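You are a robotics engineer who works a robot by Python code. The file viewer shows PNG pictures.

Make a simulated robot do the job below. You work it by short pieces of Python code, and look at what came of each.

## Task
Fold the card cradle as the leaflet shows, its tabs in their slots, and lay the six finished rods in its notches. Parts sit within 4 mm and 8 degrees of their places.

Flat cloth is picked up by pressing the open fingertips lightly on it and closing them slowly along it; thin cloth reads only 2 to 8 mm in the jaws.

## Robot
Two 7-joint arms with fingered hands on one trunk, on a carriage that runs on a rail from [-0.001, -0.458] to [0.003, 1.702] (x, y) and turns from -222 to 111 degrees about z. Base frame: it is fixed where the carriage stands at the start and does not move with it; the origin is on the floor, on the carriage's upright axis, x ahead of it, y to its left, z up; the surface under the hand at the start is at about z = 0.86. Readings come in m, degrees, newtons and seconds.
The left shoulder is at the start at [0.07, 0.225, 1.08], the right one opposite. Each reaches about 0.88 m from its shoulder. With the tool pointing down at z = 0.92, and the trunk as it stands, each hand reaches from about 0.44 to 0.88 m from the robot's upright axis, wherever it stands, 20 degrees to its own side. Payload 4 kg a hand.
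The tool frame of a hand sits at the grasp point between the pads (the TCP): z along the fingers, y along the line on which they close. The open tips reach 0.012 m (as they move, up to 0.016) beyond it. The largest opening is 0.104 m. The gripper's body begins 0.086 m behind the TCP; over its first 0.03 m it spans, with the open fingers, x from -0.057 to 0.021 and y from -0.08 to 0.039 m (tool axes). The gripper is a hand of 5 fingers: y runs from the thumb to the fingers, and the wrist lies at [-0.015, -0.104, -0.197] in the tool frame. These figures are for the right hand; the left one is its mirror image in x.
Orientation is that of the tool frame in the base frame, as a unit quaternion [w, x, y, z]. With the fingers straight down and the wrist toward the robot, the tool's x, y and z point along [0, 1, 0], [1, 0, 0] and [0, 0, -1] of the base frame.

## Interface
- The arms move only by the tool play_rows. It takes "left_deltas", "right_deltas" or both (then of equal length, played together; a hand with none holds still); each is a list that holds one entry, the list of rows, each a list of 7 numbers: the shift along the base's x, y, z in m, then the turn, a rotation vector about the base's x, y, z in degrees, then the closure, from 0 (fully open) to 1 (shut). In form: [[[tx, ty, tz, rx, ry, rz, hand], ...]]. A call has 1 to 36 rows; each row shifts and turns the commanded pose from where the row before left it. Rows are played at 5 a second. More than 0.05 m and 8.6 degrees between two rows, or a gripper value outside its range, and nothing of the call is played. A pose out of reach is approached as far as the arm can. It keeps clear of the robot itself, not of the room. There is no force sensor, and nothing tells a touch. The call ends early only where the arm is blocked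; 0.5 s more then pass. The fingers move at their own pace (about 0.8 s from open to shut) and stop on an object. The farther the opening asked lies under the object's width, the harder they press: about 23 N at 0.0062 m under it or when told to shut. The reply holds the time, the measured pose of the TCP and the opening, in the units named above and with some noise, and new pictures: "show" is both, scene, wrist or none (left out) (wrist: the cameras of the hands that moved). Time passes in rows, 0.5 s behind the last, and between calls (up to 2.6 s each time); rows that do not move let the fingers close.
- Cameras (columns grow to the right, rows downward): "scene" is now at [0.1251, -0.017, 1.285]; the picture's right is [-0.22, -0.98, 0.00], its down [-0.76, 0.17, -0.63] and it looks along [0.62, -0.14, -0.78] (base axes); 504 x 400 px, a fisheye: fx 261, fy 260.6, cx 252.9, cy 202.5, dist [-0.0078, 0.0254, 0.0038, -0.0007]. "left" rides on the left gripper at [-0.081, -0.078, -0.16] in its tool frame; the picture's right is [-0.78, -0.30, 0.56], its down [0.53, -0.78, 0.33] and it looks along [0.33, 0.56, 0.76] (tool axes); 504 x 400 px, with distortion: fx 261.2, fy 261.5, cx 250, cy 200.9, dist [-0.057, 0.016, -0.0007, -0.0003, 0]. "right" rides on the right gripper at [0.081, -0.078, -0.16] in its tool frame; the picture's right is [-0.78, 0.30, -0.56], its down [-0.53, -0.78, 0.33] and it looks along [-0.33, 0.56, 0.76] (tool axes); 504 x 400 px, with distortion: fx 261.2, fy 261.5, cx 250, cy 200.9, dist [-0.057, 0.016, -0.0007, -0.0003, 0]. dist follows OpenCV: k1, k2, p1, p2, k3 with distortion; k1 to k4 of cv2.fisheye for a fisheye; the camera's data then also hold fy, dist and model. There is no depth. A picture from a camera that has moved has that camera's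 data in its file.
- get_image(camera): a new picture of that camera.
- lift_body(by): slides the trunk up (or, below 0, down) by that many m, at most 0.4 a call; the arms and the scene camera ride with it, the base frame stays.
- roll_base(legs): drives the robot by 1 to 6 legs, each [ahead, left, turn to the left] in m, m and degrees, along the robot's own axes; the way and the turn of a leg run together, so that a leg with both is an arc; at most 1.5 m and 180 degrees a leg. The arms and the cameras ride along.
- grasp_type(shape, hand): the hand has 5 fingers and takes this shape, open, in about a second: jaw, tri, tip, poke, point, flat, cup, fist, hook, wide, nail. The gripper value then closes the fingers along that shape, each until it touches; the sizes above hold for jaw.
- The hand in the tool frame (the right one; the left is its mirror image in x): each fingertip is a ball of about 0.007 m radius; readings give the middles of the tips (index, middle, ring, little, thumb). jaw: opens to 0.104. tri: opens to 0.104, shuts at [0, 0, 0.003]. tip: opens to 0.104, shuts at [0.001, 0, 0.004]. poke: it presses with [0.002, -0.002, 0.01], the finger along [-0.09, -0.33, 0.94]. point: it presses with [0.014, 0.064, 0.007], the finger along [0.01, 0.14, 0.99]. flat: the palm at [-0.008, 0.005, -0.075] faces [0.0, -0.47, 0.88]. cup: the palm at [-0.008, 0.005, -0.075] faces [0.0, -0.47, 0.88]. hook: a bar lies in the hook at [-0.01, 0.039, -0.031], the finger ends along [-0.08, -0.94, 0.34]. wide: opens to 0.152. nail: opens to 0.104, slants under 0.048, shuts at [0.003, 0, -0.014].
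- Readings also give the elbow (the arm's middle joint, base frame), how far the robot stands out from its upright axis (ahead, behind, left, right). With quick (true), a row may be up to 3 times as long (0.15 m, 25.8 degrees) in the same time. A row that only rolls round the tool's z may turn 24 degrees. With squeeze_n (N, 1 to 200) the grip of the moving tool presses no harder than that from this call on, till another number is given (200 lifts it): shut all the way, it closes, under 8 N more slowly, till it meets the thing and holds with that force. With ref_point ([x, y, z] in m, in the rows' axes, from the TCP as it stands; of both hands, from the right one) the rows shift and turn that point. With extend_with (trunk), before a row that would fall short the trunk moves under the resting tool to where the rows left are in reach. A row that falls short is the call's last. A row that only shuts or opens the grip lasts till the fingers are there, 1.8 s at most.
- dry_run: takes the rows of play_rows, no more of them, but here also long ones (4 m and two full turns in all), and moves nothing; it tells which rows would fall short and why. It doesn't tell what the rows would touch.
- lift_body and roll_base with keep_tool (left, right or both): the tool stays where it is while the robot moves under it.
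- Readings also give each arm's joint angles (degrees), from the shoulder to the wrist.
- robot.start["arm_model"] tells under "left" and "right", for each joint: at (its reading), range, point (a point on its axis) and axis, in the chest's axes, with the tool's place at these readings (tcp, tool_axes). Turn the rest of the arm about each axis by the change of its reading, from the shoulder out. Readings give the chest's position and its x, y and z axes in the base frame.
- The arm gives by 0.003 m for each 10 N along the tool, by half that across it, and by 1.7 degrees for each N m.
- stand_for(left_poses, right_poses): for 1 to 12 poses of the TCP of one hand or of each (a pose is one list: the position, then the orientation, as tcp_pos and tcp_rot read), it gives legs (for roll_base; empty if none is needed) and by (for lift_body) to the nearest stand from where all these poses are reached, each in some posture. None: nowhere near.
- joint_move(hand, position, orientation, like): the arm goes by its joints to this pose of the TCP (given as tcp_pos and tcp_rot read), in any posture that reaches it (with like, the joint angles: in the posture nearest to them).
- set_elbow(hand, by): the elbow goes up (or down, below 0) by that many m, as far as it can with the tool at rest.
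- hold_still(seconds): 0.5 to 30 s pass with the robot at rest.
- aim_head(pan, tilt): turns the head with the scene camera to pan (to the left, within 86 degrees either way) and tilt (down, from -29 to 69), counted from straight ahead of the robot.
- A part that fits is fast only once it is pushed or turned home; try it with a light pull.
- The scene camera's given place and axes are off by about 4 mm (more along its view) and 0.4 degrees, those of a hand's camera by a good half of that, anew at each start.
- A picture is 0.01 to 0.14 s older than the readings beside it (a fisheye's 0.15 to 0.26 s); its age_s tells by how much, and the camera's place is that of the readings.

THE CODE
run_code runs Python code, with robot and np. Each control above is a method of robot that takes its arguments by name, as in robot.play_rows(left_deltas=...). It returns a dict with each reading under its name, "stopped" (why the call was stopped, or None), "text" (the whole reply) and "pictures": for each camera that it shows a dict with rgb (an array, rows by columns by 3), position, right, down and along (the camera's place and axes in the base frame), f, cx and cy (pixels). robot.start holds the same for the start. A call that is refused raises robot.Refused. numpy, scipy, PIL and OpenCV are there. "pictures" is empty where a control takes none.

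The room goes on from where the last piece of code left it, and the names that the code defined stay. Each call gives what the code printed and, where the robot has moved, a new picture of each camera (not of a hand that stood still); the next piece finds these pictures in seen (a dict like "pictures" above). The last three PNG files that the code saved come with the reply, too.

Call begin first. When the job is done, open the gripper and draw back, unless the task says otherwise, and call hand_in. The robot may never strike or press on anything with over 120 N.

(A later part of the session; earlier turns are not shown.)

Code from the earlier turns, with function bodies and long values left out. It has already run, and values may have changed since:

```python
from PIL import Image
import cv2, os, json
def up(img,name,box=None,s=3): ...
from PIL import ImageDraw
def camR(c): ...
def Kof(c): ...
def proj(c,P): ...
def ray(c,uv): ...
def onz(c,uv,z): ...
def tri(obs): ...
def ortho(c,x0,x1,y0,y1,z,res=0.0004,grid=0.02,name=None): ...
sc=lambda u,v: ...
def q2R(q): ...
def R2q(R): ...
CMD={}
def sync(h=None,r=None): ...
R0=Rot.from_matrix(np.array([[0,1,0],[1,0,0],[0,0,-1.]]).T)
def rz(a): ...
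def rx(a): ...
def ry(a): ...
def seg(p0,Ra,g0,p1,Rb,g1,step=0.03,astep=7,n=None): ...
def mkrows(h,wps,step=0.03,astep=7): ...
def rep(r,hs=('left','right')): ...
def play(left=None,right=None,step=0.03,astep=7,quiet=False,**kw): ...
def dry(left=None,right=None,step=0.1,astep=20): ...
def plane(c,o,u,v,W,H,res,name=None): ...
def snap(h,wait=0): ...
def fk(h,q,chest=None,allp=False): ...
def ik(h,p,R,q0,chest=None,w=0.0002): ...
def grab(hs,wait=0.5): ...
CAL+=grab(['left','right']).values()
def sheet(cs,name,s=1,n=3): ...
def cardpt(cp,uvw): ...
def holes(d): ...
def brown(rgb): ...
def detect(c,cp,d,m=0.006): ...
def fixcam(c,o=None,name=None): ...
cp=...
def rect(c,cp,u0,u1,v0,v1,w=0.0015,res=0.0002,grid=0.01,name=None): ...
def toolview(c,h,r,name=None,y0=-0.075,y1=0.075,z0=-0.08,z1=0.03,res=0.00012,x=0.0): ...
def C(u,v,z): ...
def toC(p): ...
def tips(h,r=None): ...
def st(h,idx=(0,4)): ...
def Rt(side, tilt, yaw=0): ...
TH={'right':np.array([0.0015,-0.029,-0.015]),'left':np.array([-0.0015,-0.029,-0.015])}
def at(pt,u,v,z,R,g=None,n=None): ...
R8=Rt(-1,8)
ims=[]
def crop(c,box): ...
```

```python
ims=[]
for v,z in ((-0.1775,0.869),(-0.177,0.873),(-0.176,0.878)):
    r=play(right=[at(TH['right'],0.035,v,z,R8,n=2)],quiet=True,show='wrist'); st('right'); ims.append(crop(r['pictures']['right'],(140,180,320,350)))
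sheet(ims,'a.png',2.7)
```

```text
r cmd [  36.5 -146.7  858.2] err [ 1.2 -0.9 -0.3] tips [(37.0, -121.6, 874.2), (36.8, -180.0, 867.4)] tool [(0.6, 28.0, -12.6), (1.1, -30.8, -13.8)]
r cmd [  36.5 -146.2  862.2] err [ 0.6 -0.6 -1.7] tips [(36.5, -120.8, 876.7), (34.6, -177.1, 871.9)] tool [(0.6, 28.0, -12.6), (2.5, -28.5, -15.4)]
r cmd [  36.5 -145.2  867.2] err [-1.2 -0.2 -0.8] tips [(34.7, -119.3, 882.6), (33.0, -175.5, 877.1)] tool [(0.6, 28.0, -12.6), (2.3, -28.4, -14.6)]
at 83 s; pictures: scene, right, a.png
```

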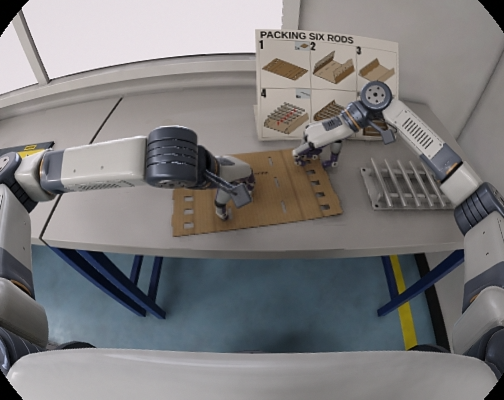

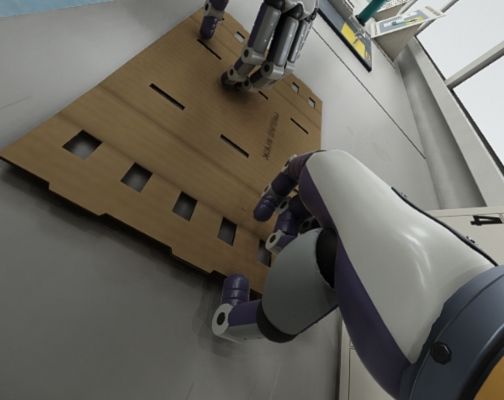

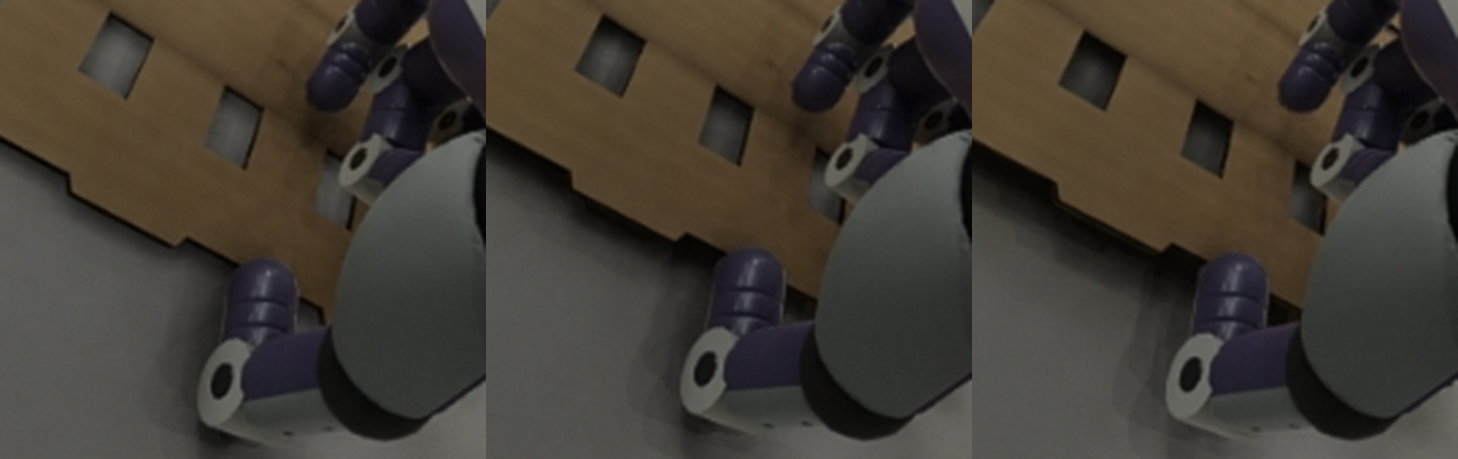

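```python
HB,WL,FL,TB,HL,TK=0.0895,0.042,0.044,0.0035,0.110,0.0033
def foldpt(u,s,t,side,a1,a2,panel,hz=0.0):
    # s: distance along the panel from its crease, t: offset along the (originally upward) normal
    u=np.asarray(u,float);s=np.asarray(s,float)+0*u
    A=np.radians(a1);B=np.radians(a1+a2);t=t-hz
    if panel==1: v=HB+s*np.cos(A)-t*np.sin(A); w=hz+s*np.sin(A)+t*np.cos(A)
    else: v=HB+WL*np.cos(A)+s*np.cos(B)-t*np.sin(B); w=hz+WL*np.sin(A)+s*np.sin(B)+t*np.cos(B)
    return np.stack([u,side*v,w],-1)
def polys(F,t,hz=0.0):
    out=[]
    out.append(('base',np.array([[-HL,-HB,t],[-HL,HB,t]])));out.append(('base',np.array([[HL,-HB,t],[HL,HB,t]])))
    for side,(a1,a2) in F.items():
        for k in(-1,0,1):
            out.append(('base',np.array([[k*.07+a*.016,side*(.0562+b*.003),t] for a,b in((-1,-1),(-1,1),(1,1),(1,-1),(-1,-1))])))
        out.append((('w',side),foldpt([-HL,-HL,HL,HL,-HL],[0,WL,WL,0,0],t,side,a1,a2,1,hz)))
        us=[-HL,-HL];ss=[0,FL]
        for k in(-1,0,1): us+=[k*.07-.015,k*.07-.013,k*.07+.013,k*.07+.015];ss+=[FL,FL+TB,FL+TB,FL]
        us+=[HL,HL];ss+=[FL,0]
        out.append((('f',side),foldpt(us,ss,t,side,a1,a2,2,hz)))
        for k in range(6):
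            u=(k-2.5)*.035; out.append((('f',side),foldpt([u-.0065,u-.0065,u+.0065,u+.0065,u-.0065],[.001,.021,.021,.001,.001],t,side,a1,a2,2,hz)))
    return out
def dens(p,d=0.003):
    o=[]
    for a,b in zip(p[:-1],p[1:]):
        n=max(1,int(round(np.linalg.norm(b-a)/d))); o+=[a+(b-a)*i/n for i in range(n)]
    return np.array(o+[p[-1]])
def overlay(c,cp,F,box=None,s=3,t=0.0,hz=0.0,draw=True):
    c=fixcam(c); pl=[proj(c,cardpt(cp,dens(p,0.01))) for _,p in polys(F,t,hz)]
    if box is None:
        a=np.concatenate(pl); box=(max(0,int(a[:,0].min()-12)),max(0,int(a[:,1].min()-12)),min(504,int(a[:,0].max()+12)),min(400,int(a[:,1].max()+12)))
    if s>20: s=s/max(box[2]-box[0],box[3]-box[1])
    im=Image.fromarray(c['rgb']).crop(box); im=im.resize((int(im.width*s),int(im.height*s)),Image.LANCZOS); d=ImageDraw.Draw(im,'RGBA')
    if draw:
        for p in pl: d.line([tuple(x) for x in (p+0.5-np.array(box[:2]))*s],fill=(0,255,0,130))
    return im
def gradmap(c,sig):
    lab=np.log(c['rgb'].astype(np.float32)+12); lum=lab.mean(-1); ch=(lab[...,0]-lab[...,2])
    g=[]
    for im in(lum,ch):
        im=cv2.GaussianBlur(im,(0,0),sig); g+=[cv2.Sobel(im,cv2.CV_32F,1,0)/8*sig,cv2.Sobel(im,cv2.CV_32F,0,1)/8*sig]
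    return np.stack(g,-1)
from scipy.optimize import minimize
def score(cs,gm,cp,F,sel,N):
    pl=[p for k,p in polys(F,0.0) if k in sel]
    A=[];B=[]
    for p,n in zip(pl,N):
        for a,b,m in zip(p[:-1],p[1:],n):
            f=((np.arange(m)+.5)/m)[:,None]; A.append(a+(b-a)*f); B.append(a+(b-a)*(f+0.02))
    A=cardpt(cp,np.concatenate(A));B=cardpt(cp,np.concatenate(B)); tot=0
    for c,g in zip(cs,gm):
        a=proj(c,A);t=proj(c,B)-a;t/=np.linalg.norm(t,axis=1,keepdims=True)+1e-9
        G=cv2.remap(g,a[:,0].astype(np.float32)[None],a[:,1].astype(np.float32)[None],cv2.INTER_LINEAR)[0]
        e=np.hypot(-G[:,0]*t[:,1]+G[:,1]*t[:,0],-G[:,2]*t[:,1]+G[:,3]*t[:,0])
        tot+=np.tanh(e/0.06).mean()
    return tot/len(cs)
def fit(G,cp,F,sides=(),pose=True,grid=None):
    cs=[fixcam(c) for c in G.values()]; F={k:list(v) for k,v in F.items()}; cp=np.array(cp,float)
    sel=['base']+[(a,s) for s in F for a in 'wf']
    cnt=lambda sel:[[max(1,int(np.linalg.norm(b-a)/0.004)) for a,b in zip(p[:-1],p[1:])] for k,p in polys(F,0.0) if k in sel]
    if grid:
        gm=[gradmap(c,1.5) for c in cs]
        for s in sides:
            sl=[('w',s),('f',s)];N=cnt(sl);best=[]
            for a1 in np.arange(F[s][0]-grid[0],F[s][0]+grid[0]+1,3):
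                for a2 in np.arange(F[s][1]-grid[1],F[s][1]+grid[1]+1,4):
                    F2=dict(F);F2[s]=[a1,a2];best.append((score(cs,gm,cp,F2,sl,N),a1,a2))
            F[s]=list(max(best)[1:])
    N=cnt(sel)
    def unpack(x):
        c2=cp+np.array([x[0]*.001,x[1]*.001,x[2]*.4,0])*pose;F2=dict(F)
        for i,s in enumerate(sides): F2[s]=[F[s][0]+x[3+2*i],F[s][1]+x[4+2*i]*1.5]
        return c2,F2
    x=np.zeros(3+2*len(sides))
    for sig in(2.0,1.0):
        gm=[gradmap(c,sig) for c in cs]
        f=lambda x:-score(cs,gm,*unpack(x),sel,N)
        o=minimize(f,x,method='Nelder-Mead',options=dict(initial_simplex=np.vstack([x,x+np.eye(len(x))*sig]),xatol=0.05,fatol=1e-4,maxfev=400)); x=o.x
    c2,F2=unpack(x); print('fit',c2,{k:np.round(v,1).tolist() for k,v in F2.items()},round(-o.fun,3))
    return c2,F2
def show(G,cp,F,name='a.png',draw=True,size=750):
    sheet([overlay(c,cp,F,s=size,draw=draw) for c in G.values()],name,n=2)
import time;t0=time.time()
G=grab(['left','right','scene'])
F={-1:[5,3],1:[0,0]}
cp_0=cp.copy()
cp,F=fit(G,cp,F,sides=(-1,)); print(time.time()-t0)
show(G,cp,F); st('right')
```

```text
fit [0.5133 0.1315 9.1859 0.8618] {-1: [-1.6, 6.6], 1: [0, 0]} 0.68
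3.447279453277588
r cmd [  33.4 -150.1  867.2] err [-1.8  0.7 -0.7] tips [(31.6, -123.4, 882.8), (28.4, -178.8, 878.0)] tool [(0.6, 28.0, -12.6), (2.5, -27.6, -15.4)]
at 84 s; pictures: scene, a.png
```

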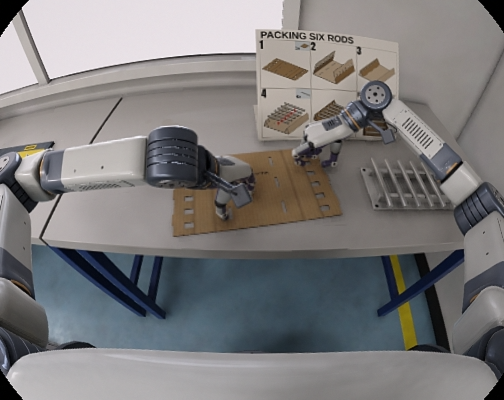

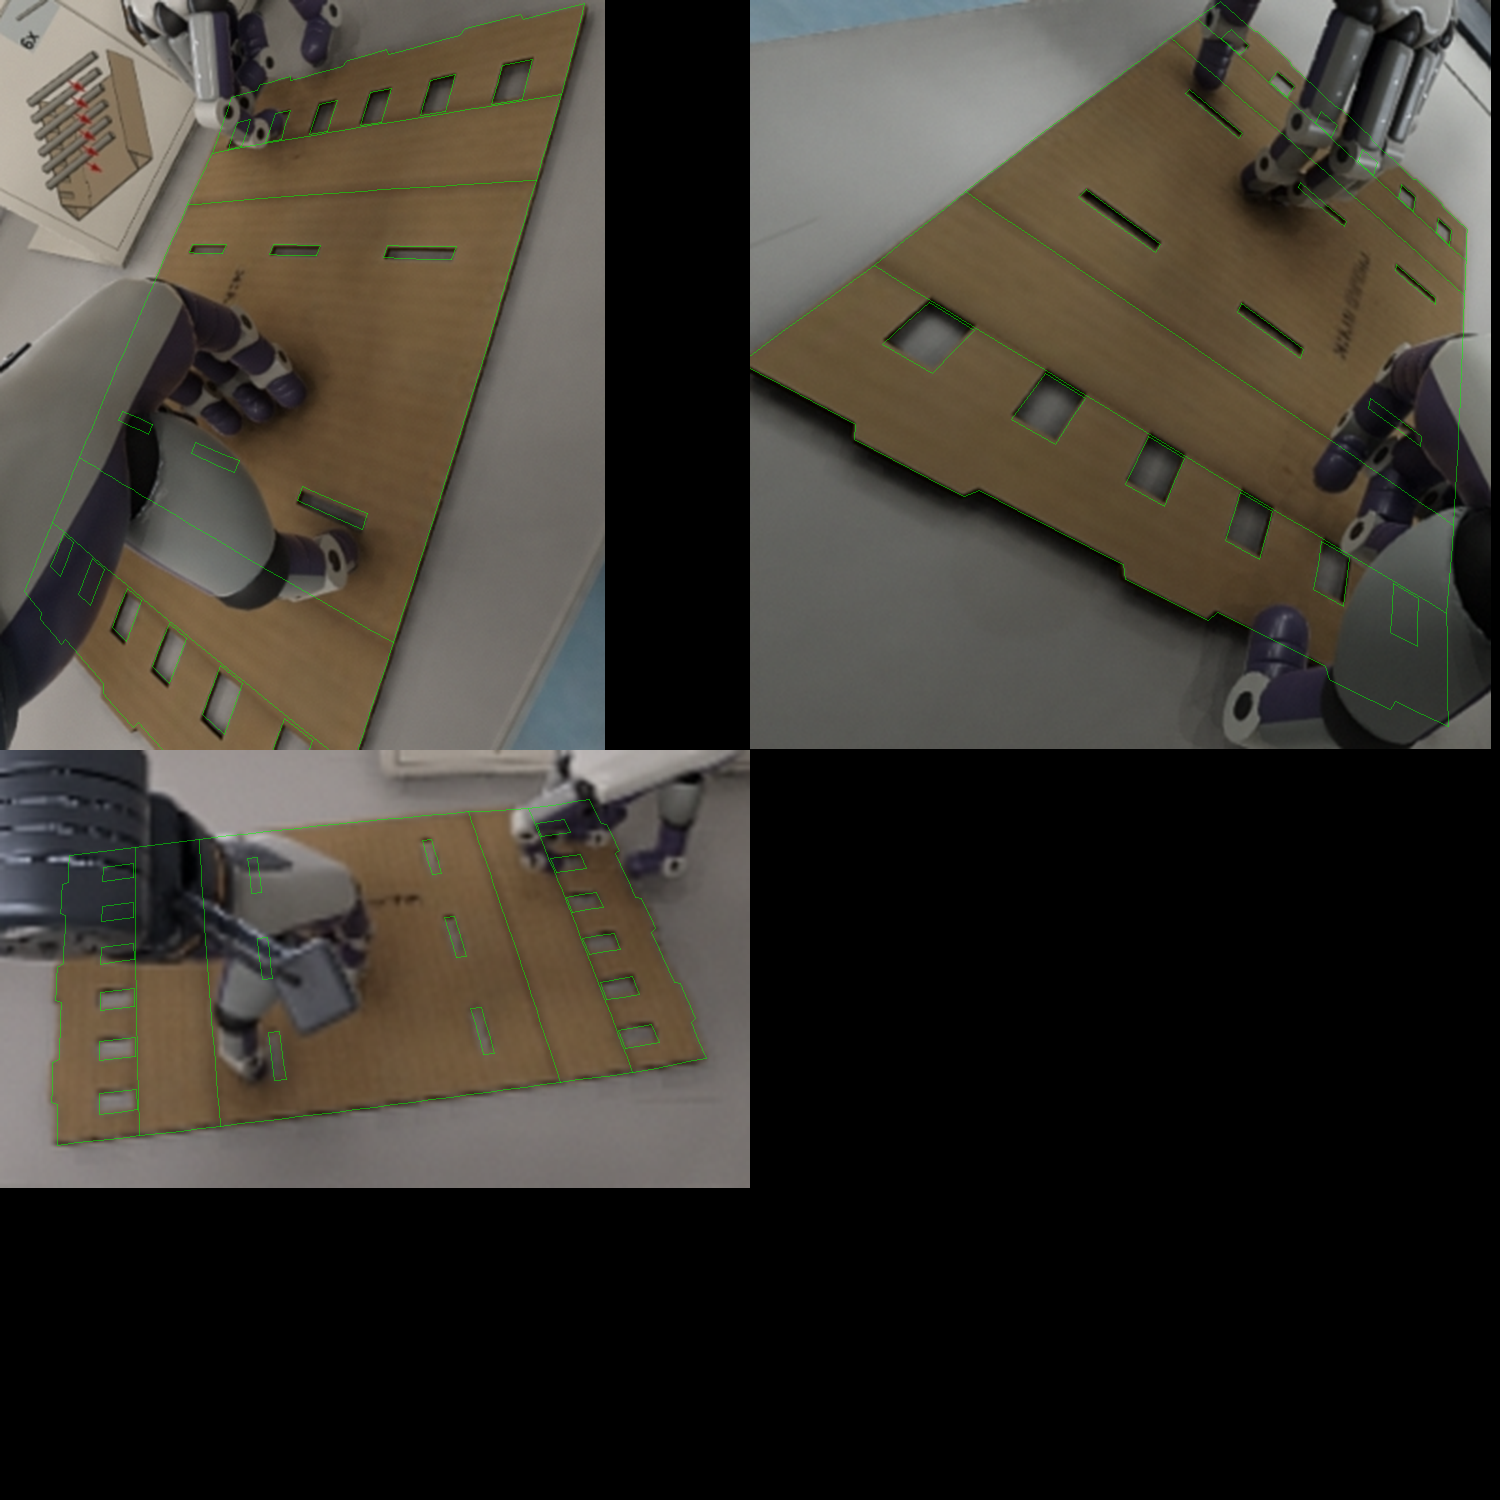

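```python
_=fit({'a':CAL[3],'b':CAL[4],'c':CAL[5]},cp_0,{-1:[0,0],1:[0,0]},sides=(-1,1))
R8=Rt(-1,8)
play(right=[at(TH['right'],0.035,-0.190,0.879,R8,n=2),at(TH['right'],0.035,-0.190,0.8655,R8,n=3),at(TH['right'],0.035,-0.183,0.8655,R8,n=2)],quiet=True); st('right')
w=[at(TH['right'],0.035,-0.1805,0.866,R8,n=1)]
for a in np.arange(9,37,4.5):
    w.append(at(TH['right'],0.035,-0.1315-0.0488*np.cos(np.radians(a)),0.8618+0.0488*np.sin(np.radians(a)),R8,n=1))
r=play(right=w,quiet=True,show='both'); st('right')
G=grab(['left','right','scene'])
cp,F=fit(G,cp,F,sides=(-1,),grid=(15,30)); show(G,cp,F); st('right')
```

```text
fit [0.5138 0.1282 7.7695 0.8618] {-1: [-0.4, 0.1], 1: [-2.6, 5.0]} 0.757
r cmd [  36.5 -152.2  854.7] err [-1.   1.5  2.9] tips [(34.9, -124.6, 873.8), (33.8, -181.4, 868.4)] tool [(0.6, 28.0, -12.6), (1.6, -29.0, -14.8)]
r cmd [  36.5 -140.2  879.7] err [-0.8 -0.9 -0.6] tips [(35.1, -115.0, 895.3), (34.3, -170.4, 889.7)] tool [(0.6, 28.0, -12.6), (1.3, -27.6, -14.4)]
fit [0.511  0.136  9.825  0.8618] {-1: [11.2, 12.4], 1: [0, 0]} 0.688
r cmd [  36.4 -145.4  879.7] err [-0.9 -0.6 -0.6] tips [(35.3, -120.0, 895.3), (33.9, -175.3, 889.7)] tool [(0.6, 28.0, -12.6), (1.3, -27.6, -14.4)]
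at 88 s; pictures: scene, right, a.png
```

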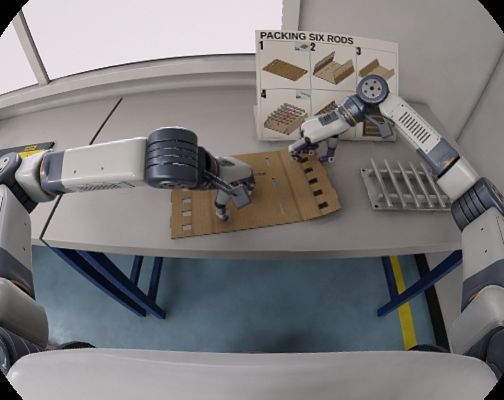

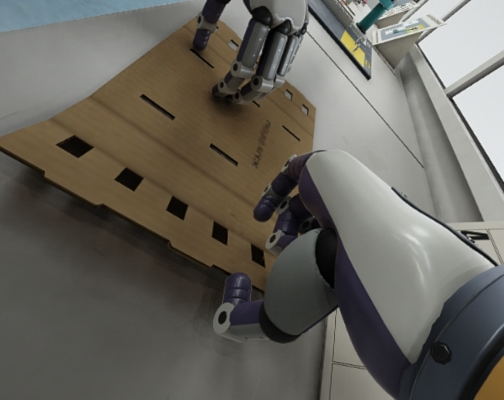

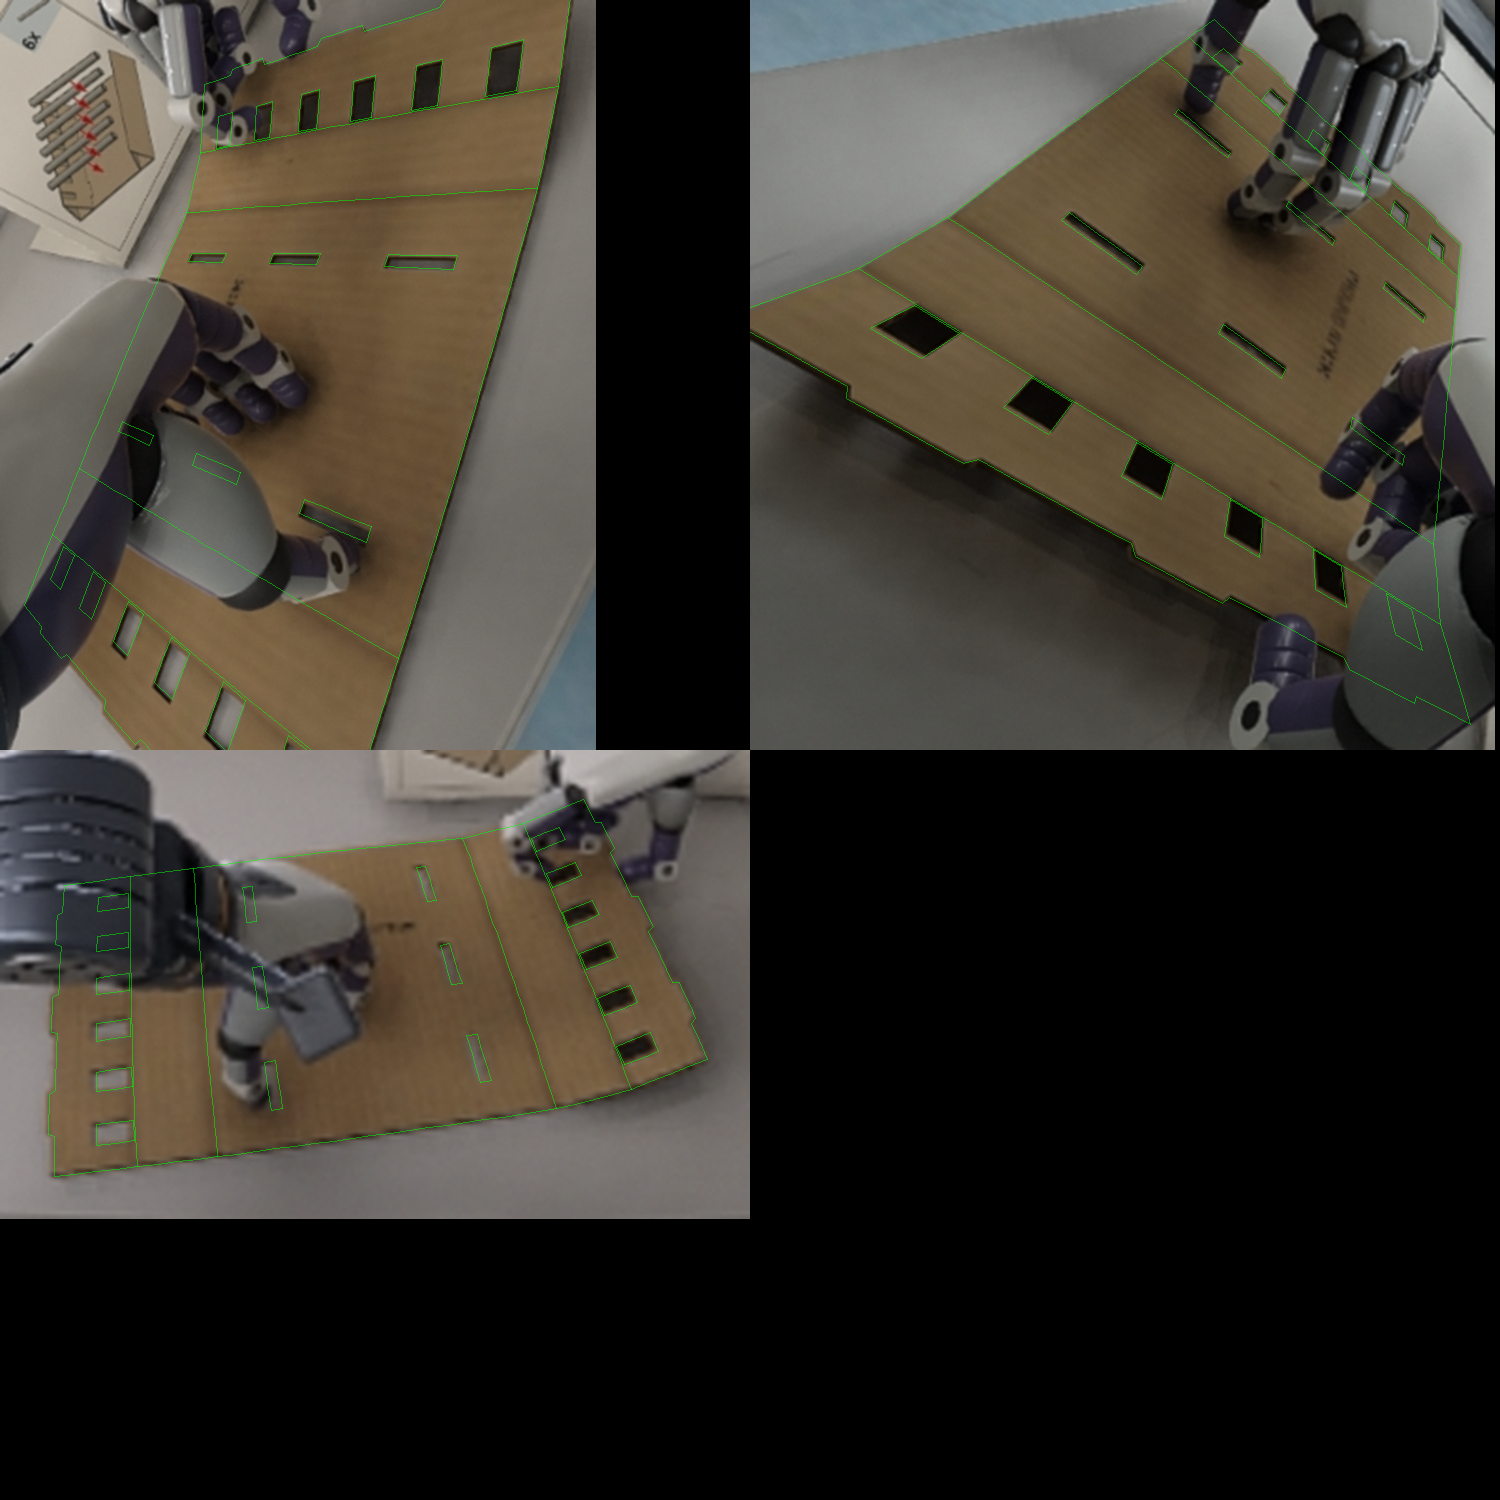

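```python
def arc(pt,side,u,rads,angs,R,cv=HB,cz=0.8618,g=None):
    return [at(pt,u,side*(cv+r*np.cos(np.radians(a))),cz+r*np.sin(np.radians(a)),R,g,n=1) for r,a in zip(rads,angs)]
R8=Rt(-1,8)
r=play(right=arc(TH['right'],-1,0.035,np.linspace(0.0893,0.086,7),np.linspace(21,42,7),R8),quiet=True); st('right')
G=grab(['left','right','scene']); F[-1]=[28,22]
cp,F=fit(G,cp,F,sides=(-1,),grid=(21,24)); show(G,cp,F); st('right')
r=play(right=[at(TH['right'],0.035,-0.175,0.925,R8,n=3),at(TH['right'],0.035,-0.195,0.905,R8,n=3)],quiet=True)
G=grab(['left','right','scene'],1.0)
cp,F=fit(G,cp,F,sides=(-1,),grid=(30,24)); show(G,cp,F,'b.png'); st('right')
```

```text
r cmd [  36.5 -122.6  908.5] err [0.8 0.7 0.8] tips [(36.7, -95.8, 925.6), (34.0, -151.7, 921.0)] tool [(0.6, 28.0, -12.6), (3.1, -28.0, -15.7)]
fit [ 0.5108  0.1373 10.314   0.8618] {-1: [15.8, 51.8], 1: [0, 0]} 0.683
r cmd [  35.4 -124.1  908.5] err [0.7 0.9 1. ] tips [(35.7, -97.2, 925.8), (31.9, -153.7, 920.5)] tool [(0.6, 28.0, -12.6), (3.8, -28.8, -15.1)]
fit [ 0.5116  0.1376 10.3979  0.8618] {-1: [3.6, 20.9], 1: [0, 0]} 0.689
r cmd [  35.7 -164.5  894.2] err [-0.8  1.5  1.6] tips [(34.6, -137.0, 912.1), (34.3, -193.8, 906.5)] tool [(0.6, 28.0, -12.6), (0.2, -29.1, -14.8)]
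at 93 s; pictures: scene, right, a.png, b.png
```

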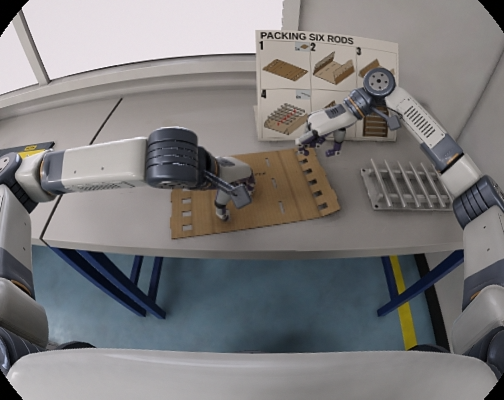

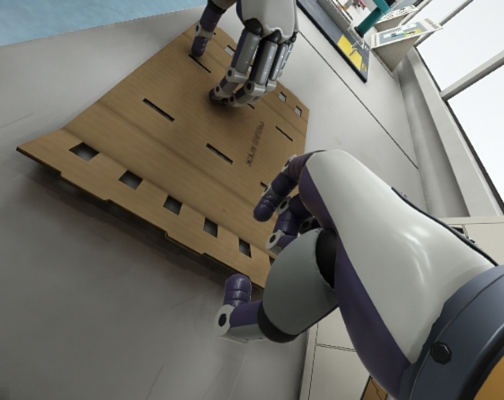

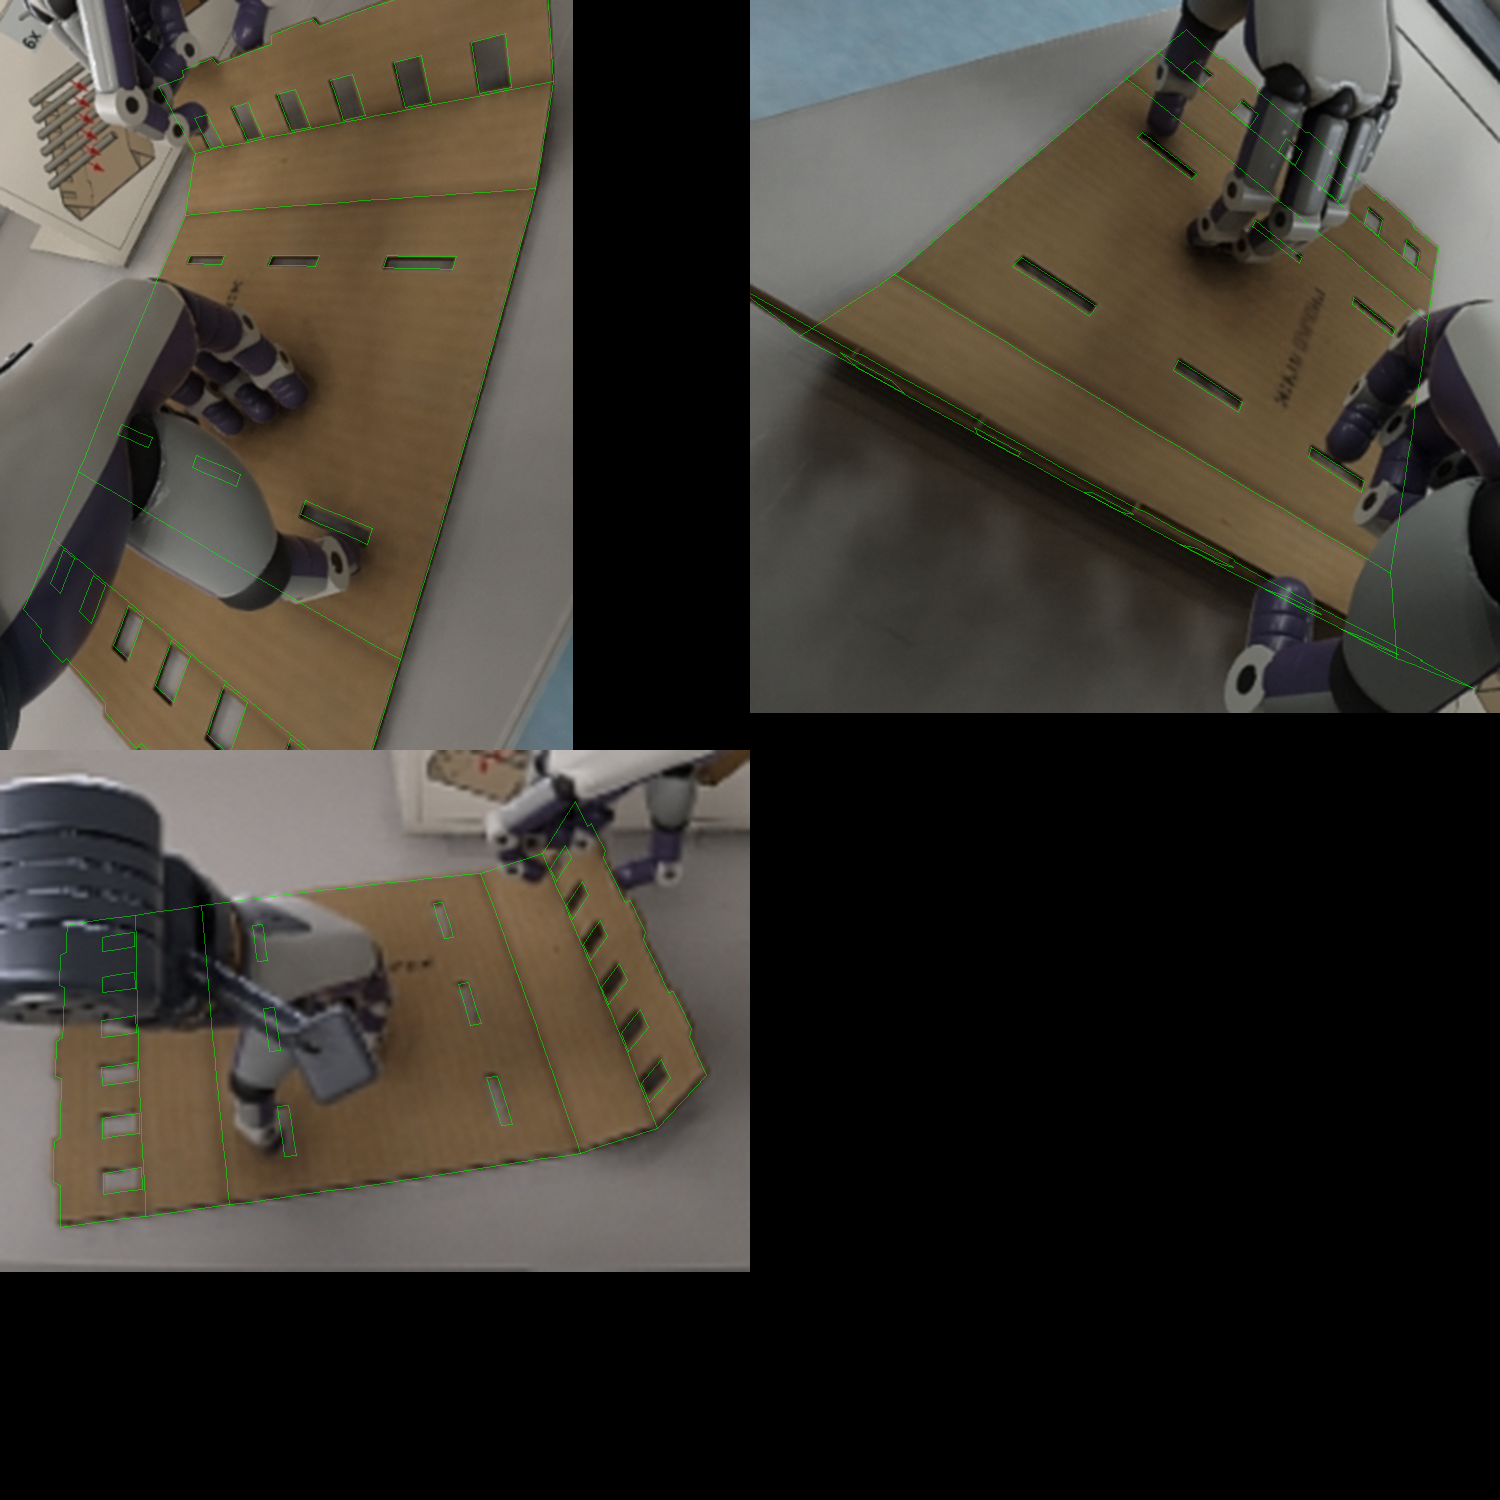

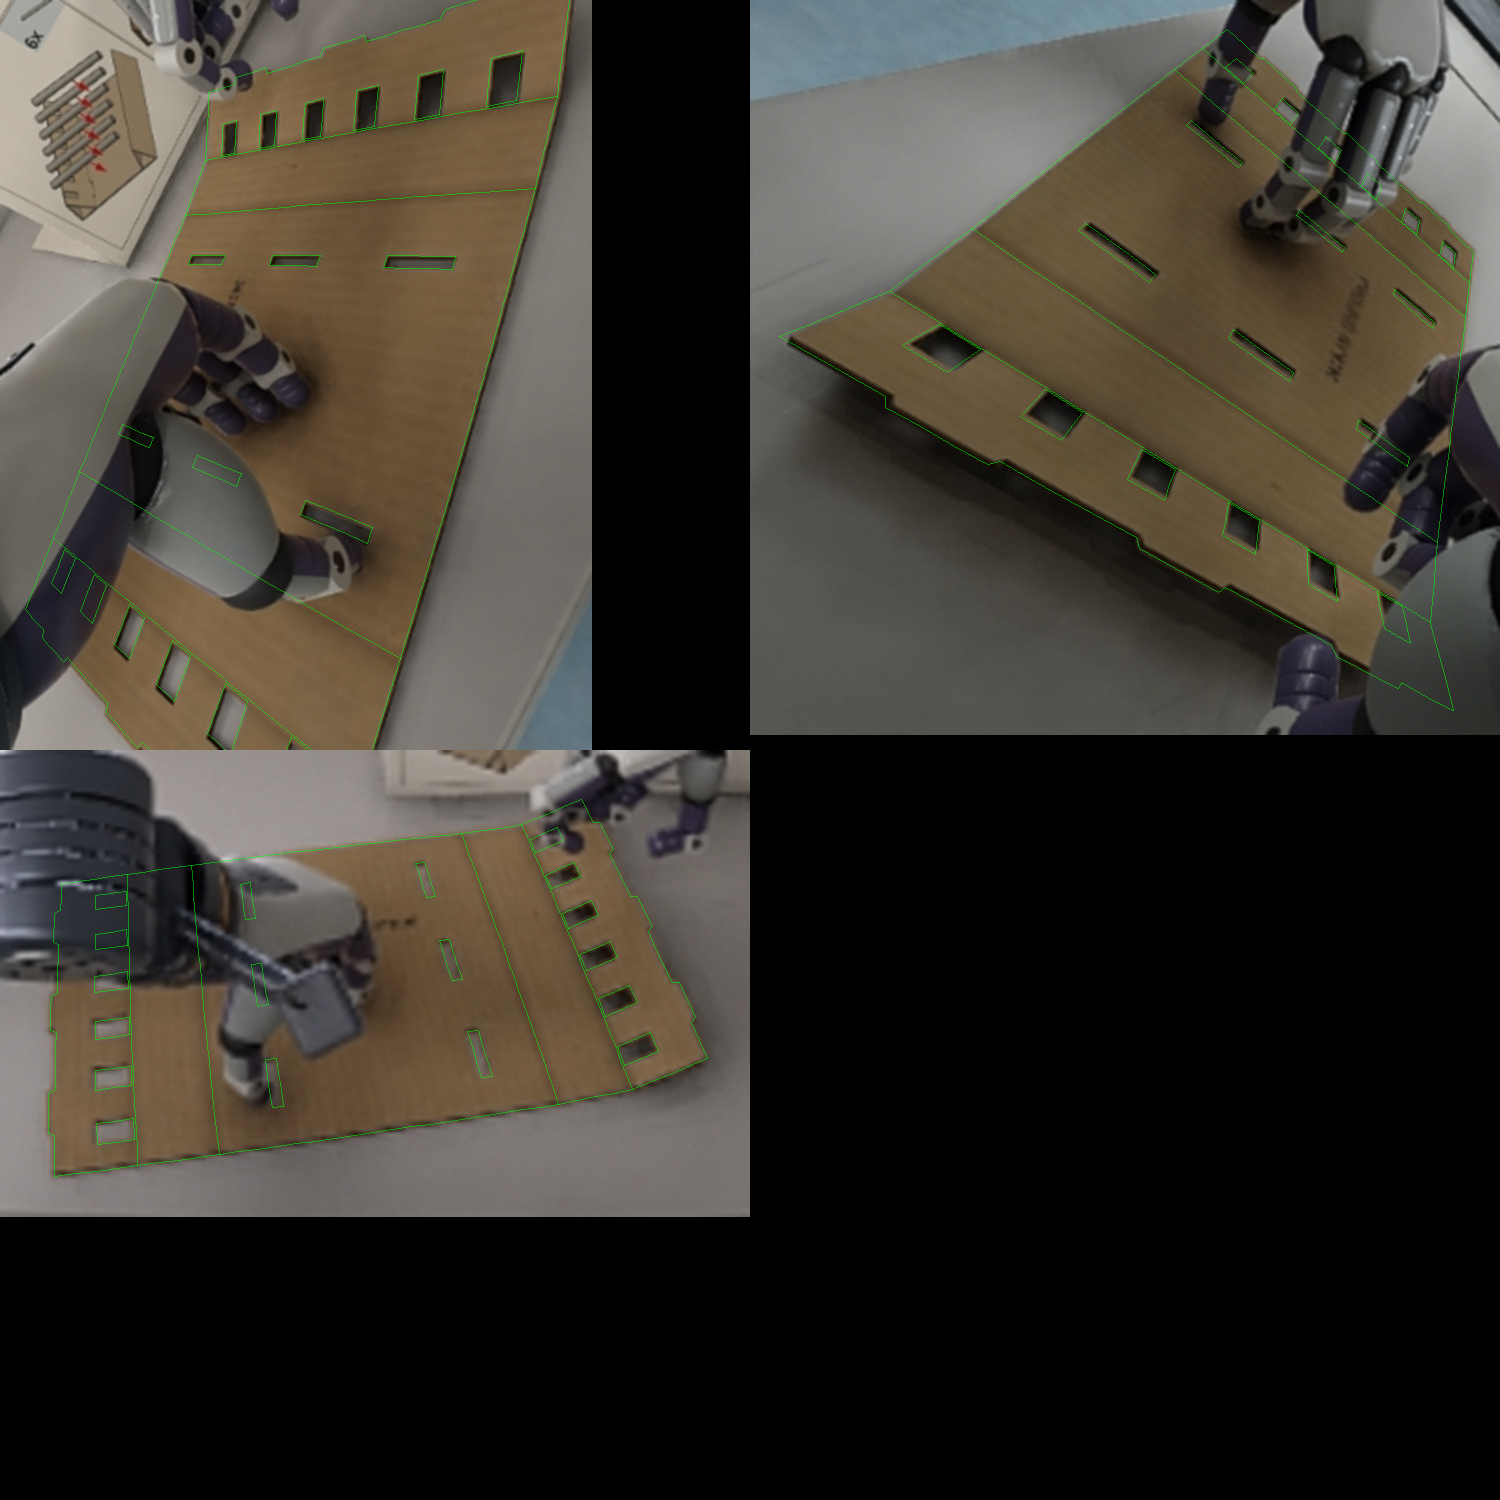

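```python
R8=Rt(-1,8); T=TH['right']; U=0.035
play(right=[at(T,U,-0.195,0.871,R8),at(T,U,-0.172,0.871,R8,n=3),at(T,U,-0.160,0.885,R8,n=3),at(T,U,-0.145,0.895,R8,n=3),at(T,U,-0.128,0.895,R8,n=3)],quiet=True)
G=grab(['left','right','scene']); F[-1]=[45,35]
cp,F=fit(G,cp,F,sides=(-1,),grid=(30,36)); show(G,cp,F); st('right')
```

```text
fit [ 0.5079  0.147  13.1555  0.8618] {-1: [19.8, 58.4], 1: [0, 0]} 0.659
r cmd [  33.2 -108.8  884.2] err [ 0.6 -1.4  1.6] tips [(34.3, -84.1, 902.0), (32.2, -141.0, 896.6)] tool [(0.6, 28.0, -12.6), (0.2, -29.1, -14.8)]
at 97 s; pictures: scene, right, a.png
```

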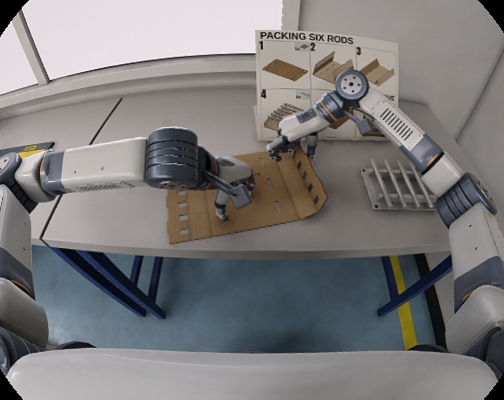

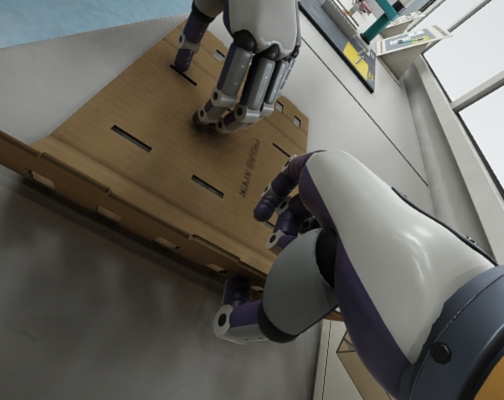

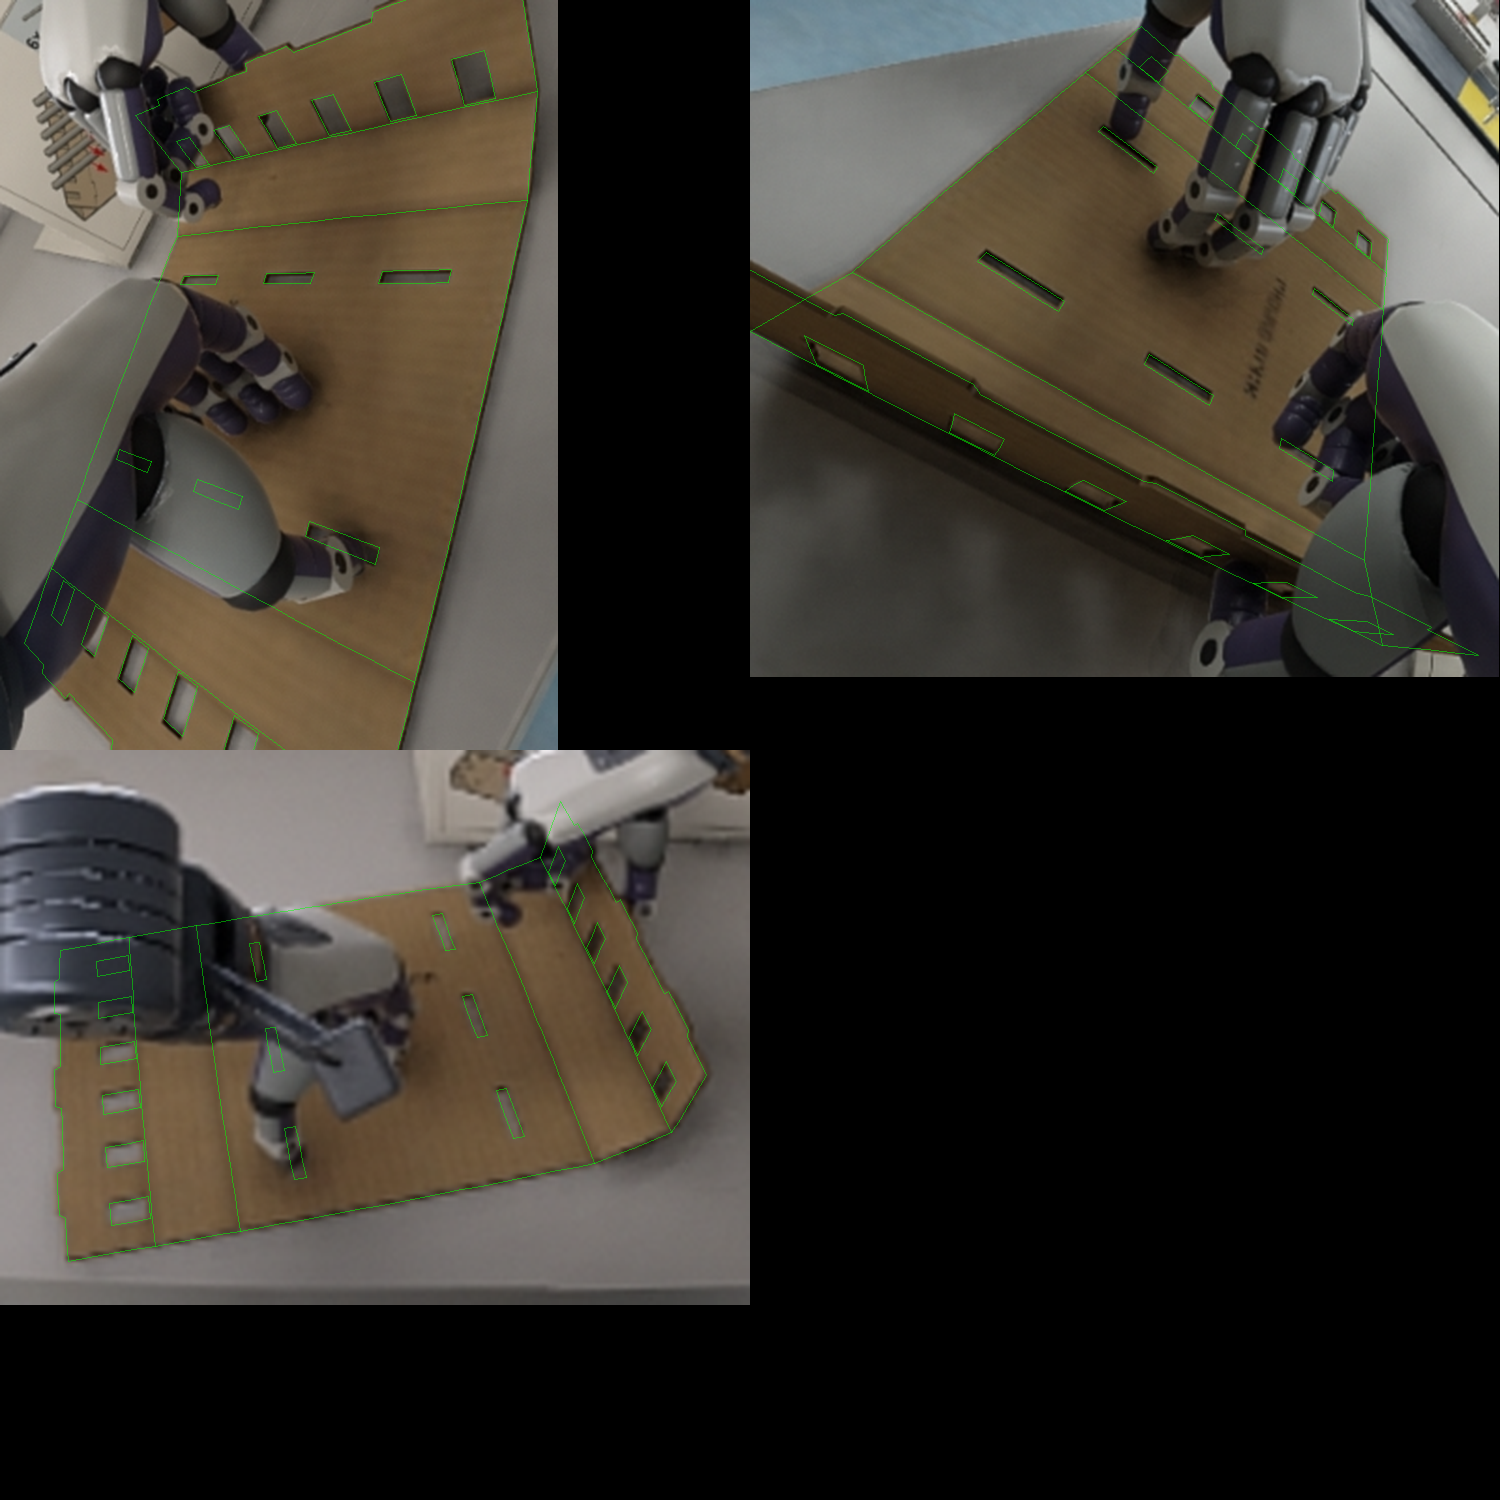

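```python
R8=Rt(-1,8)
play(right=[at(T,U,-0.165,0.895,R8,n=4),at(T,U,-0.195,0.885,R8,n=3)],quiet=True)
p=CMD['left']['p']+[0,0,0.02]
play(left=[(p,None,None,2),(p+[0,0,0.01],None,0.0,3)],quiet=True)
G=grab(['left','right','scene']); F[-1]=[6,26]
cp,F=fit(G,cp,F,sides=(-1,),grid=(12,16))
Rh=rz(cp[2]-15)*R0
play(left=[(C(-0.015,0.055,0.895),Rh,0.0),(C(-0.015,0.055,0.878),None,None,3)]); st('left',(0,1,4))
for z in (0.874,0.871,0.868,0.866):
    play(left=[(C(-0.015,0.055,z),)],quiet=True); st('left',(0,1,4))
G=grab(['left','right','scene'])
cp,F=fit(G,cp,F,sides=(-1,)); show(G,cp,F)
```

```text
fit [ 0.509   0.1457 13.1014  0.8618] {-1: [9.9, 28.6], 1: [0, 0]} 0.705
left p [0.4834 0.1987 0.8777] err_mm [ 1.5  2.8 -0.3] rot [ 0.2  0.2 -0.4] w 0.098 J [83.4, 35.2, -85.3, 125.0, 49.4, -91.5, 85.4] elb [0.3566, 0.5357, 1.0562]
l cmd [-15.  55. 878.] err [ 2.   2.4 -0.3] tips [(42.2, 36.3, 874.8), (47.0, 53.2, 874.1), (-69.7, 73.3, 876.7)] tool [(-5.7, 58.8, 2.7), (11.8, 58.9, 3.5), (0.3, -58.9, 1.2)]
l cmd [-15.  55. 874.] err [2.8 0.7 0.3] tips [(43.0, 34.6, 871.4), (47.7, 51.5, 870.7), (-68.9, 71.6, 873.3)] tool [(-5.7, 58.8, 2.7), (11.8, 58.9, 3.5), (0.3, -58.9, 1.2)]
l cmd [-15.  55. 871.] err [2.3 0.4 2.7] tips [(42.6, 34.5, 871.2), (47.2, 51.3, 870.5), (-69.5, 71.1, 872.3)] tool [(-5.7, 58.8, 2.7), (11.8, 58.9, 3.5), (0.3, -58.9, 1.2)]
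l cmd [-15.  55. 868.] err [1.9 0.5 5.3] tips [(42.2, 34.5, 871.4), (46.9, 51.4, 870.7), (-69.8, 71.2, 871.3)] tool [(-5.7, 58.8, 2.7), (11.8, 58.9, 3.5), (0.3, -58.9, 1.2)]
l cmd [-15.  55. 866.] err [1.9 2.3 6.4] tips [(42.3, 36.5, 871.0), (46.9, 53.4, 870.3), (-69.8, 72.9, 869.9)] tool [(-5.7, 58.8, 2.7), (11.8, 58.9, 3.5), (0.3, -58.9, 1.2)]
fit [ 0.508   0.1475 13.4677  0.8618] {-1: [8.0, 30.6], 1: [0, 0]} 0.658
at 107 s; pictures: scene, right, left, a.png
```

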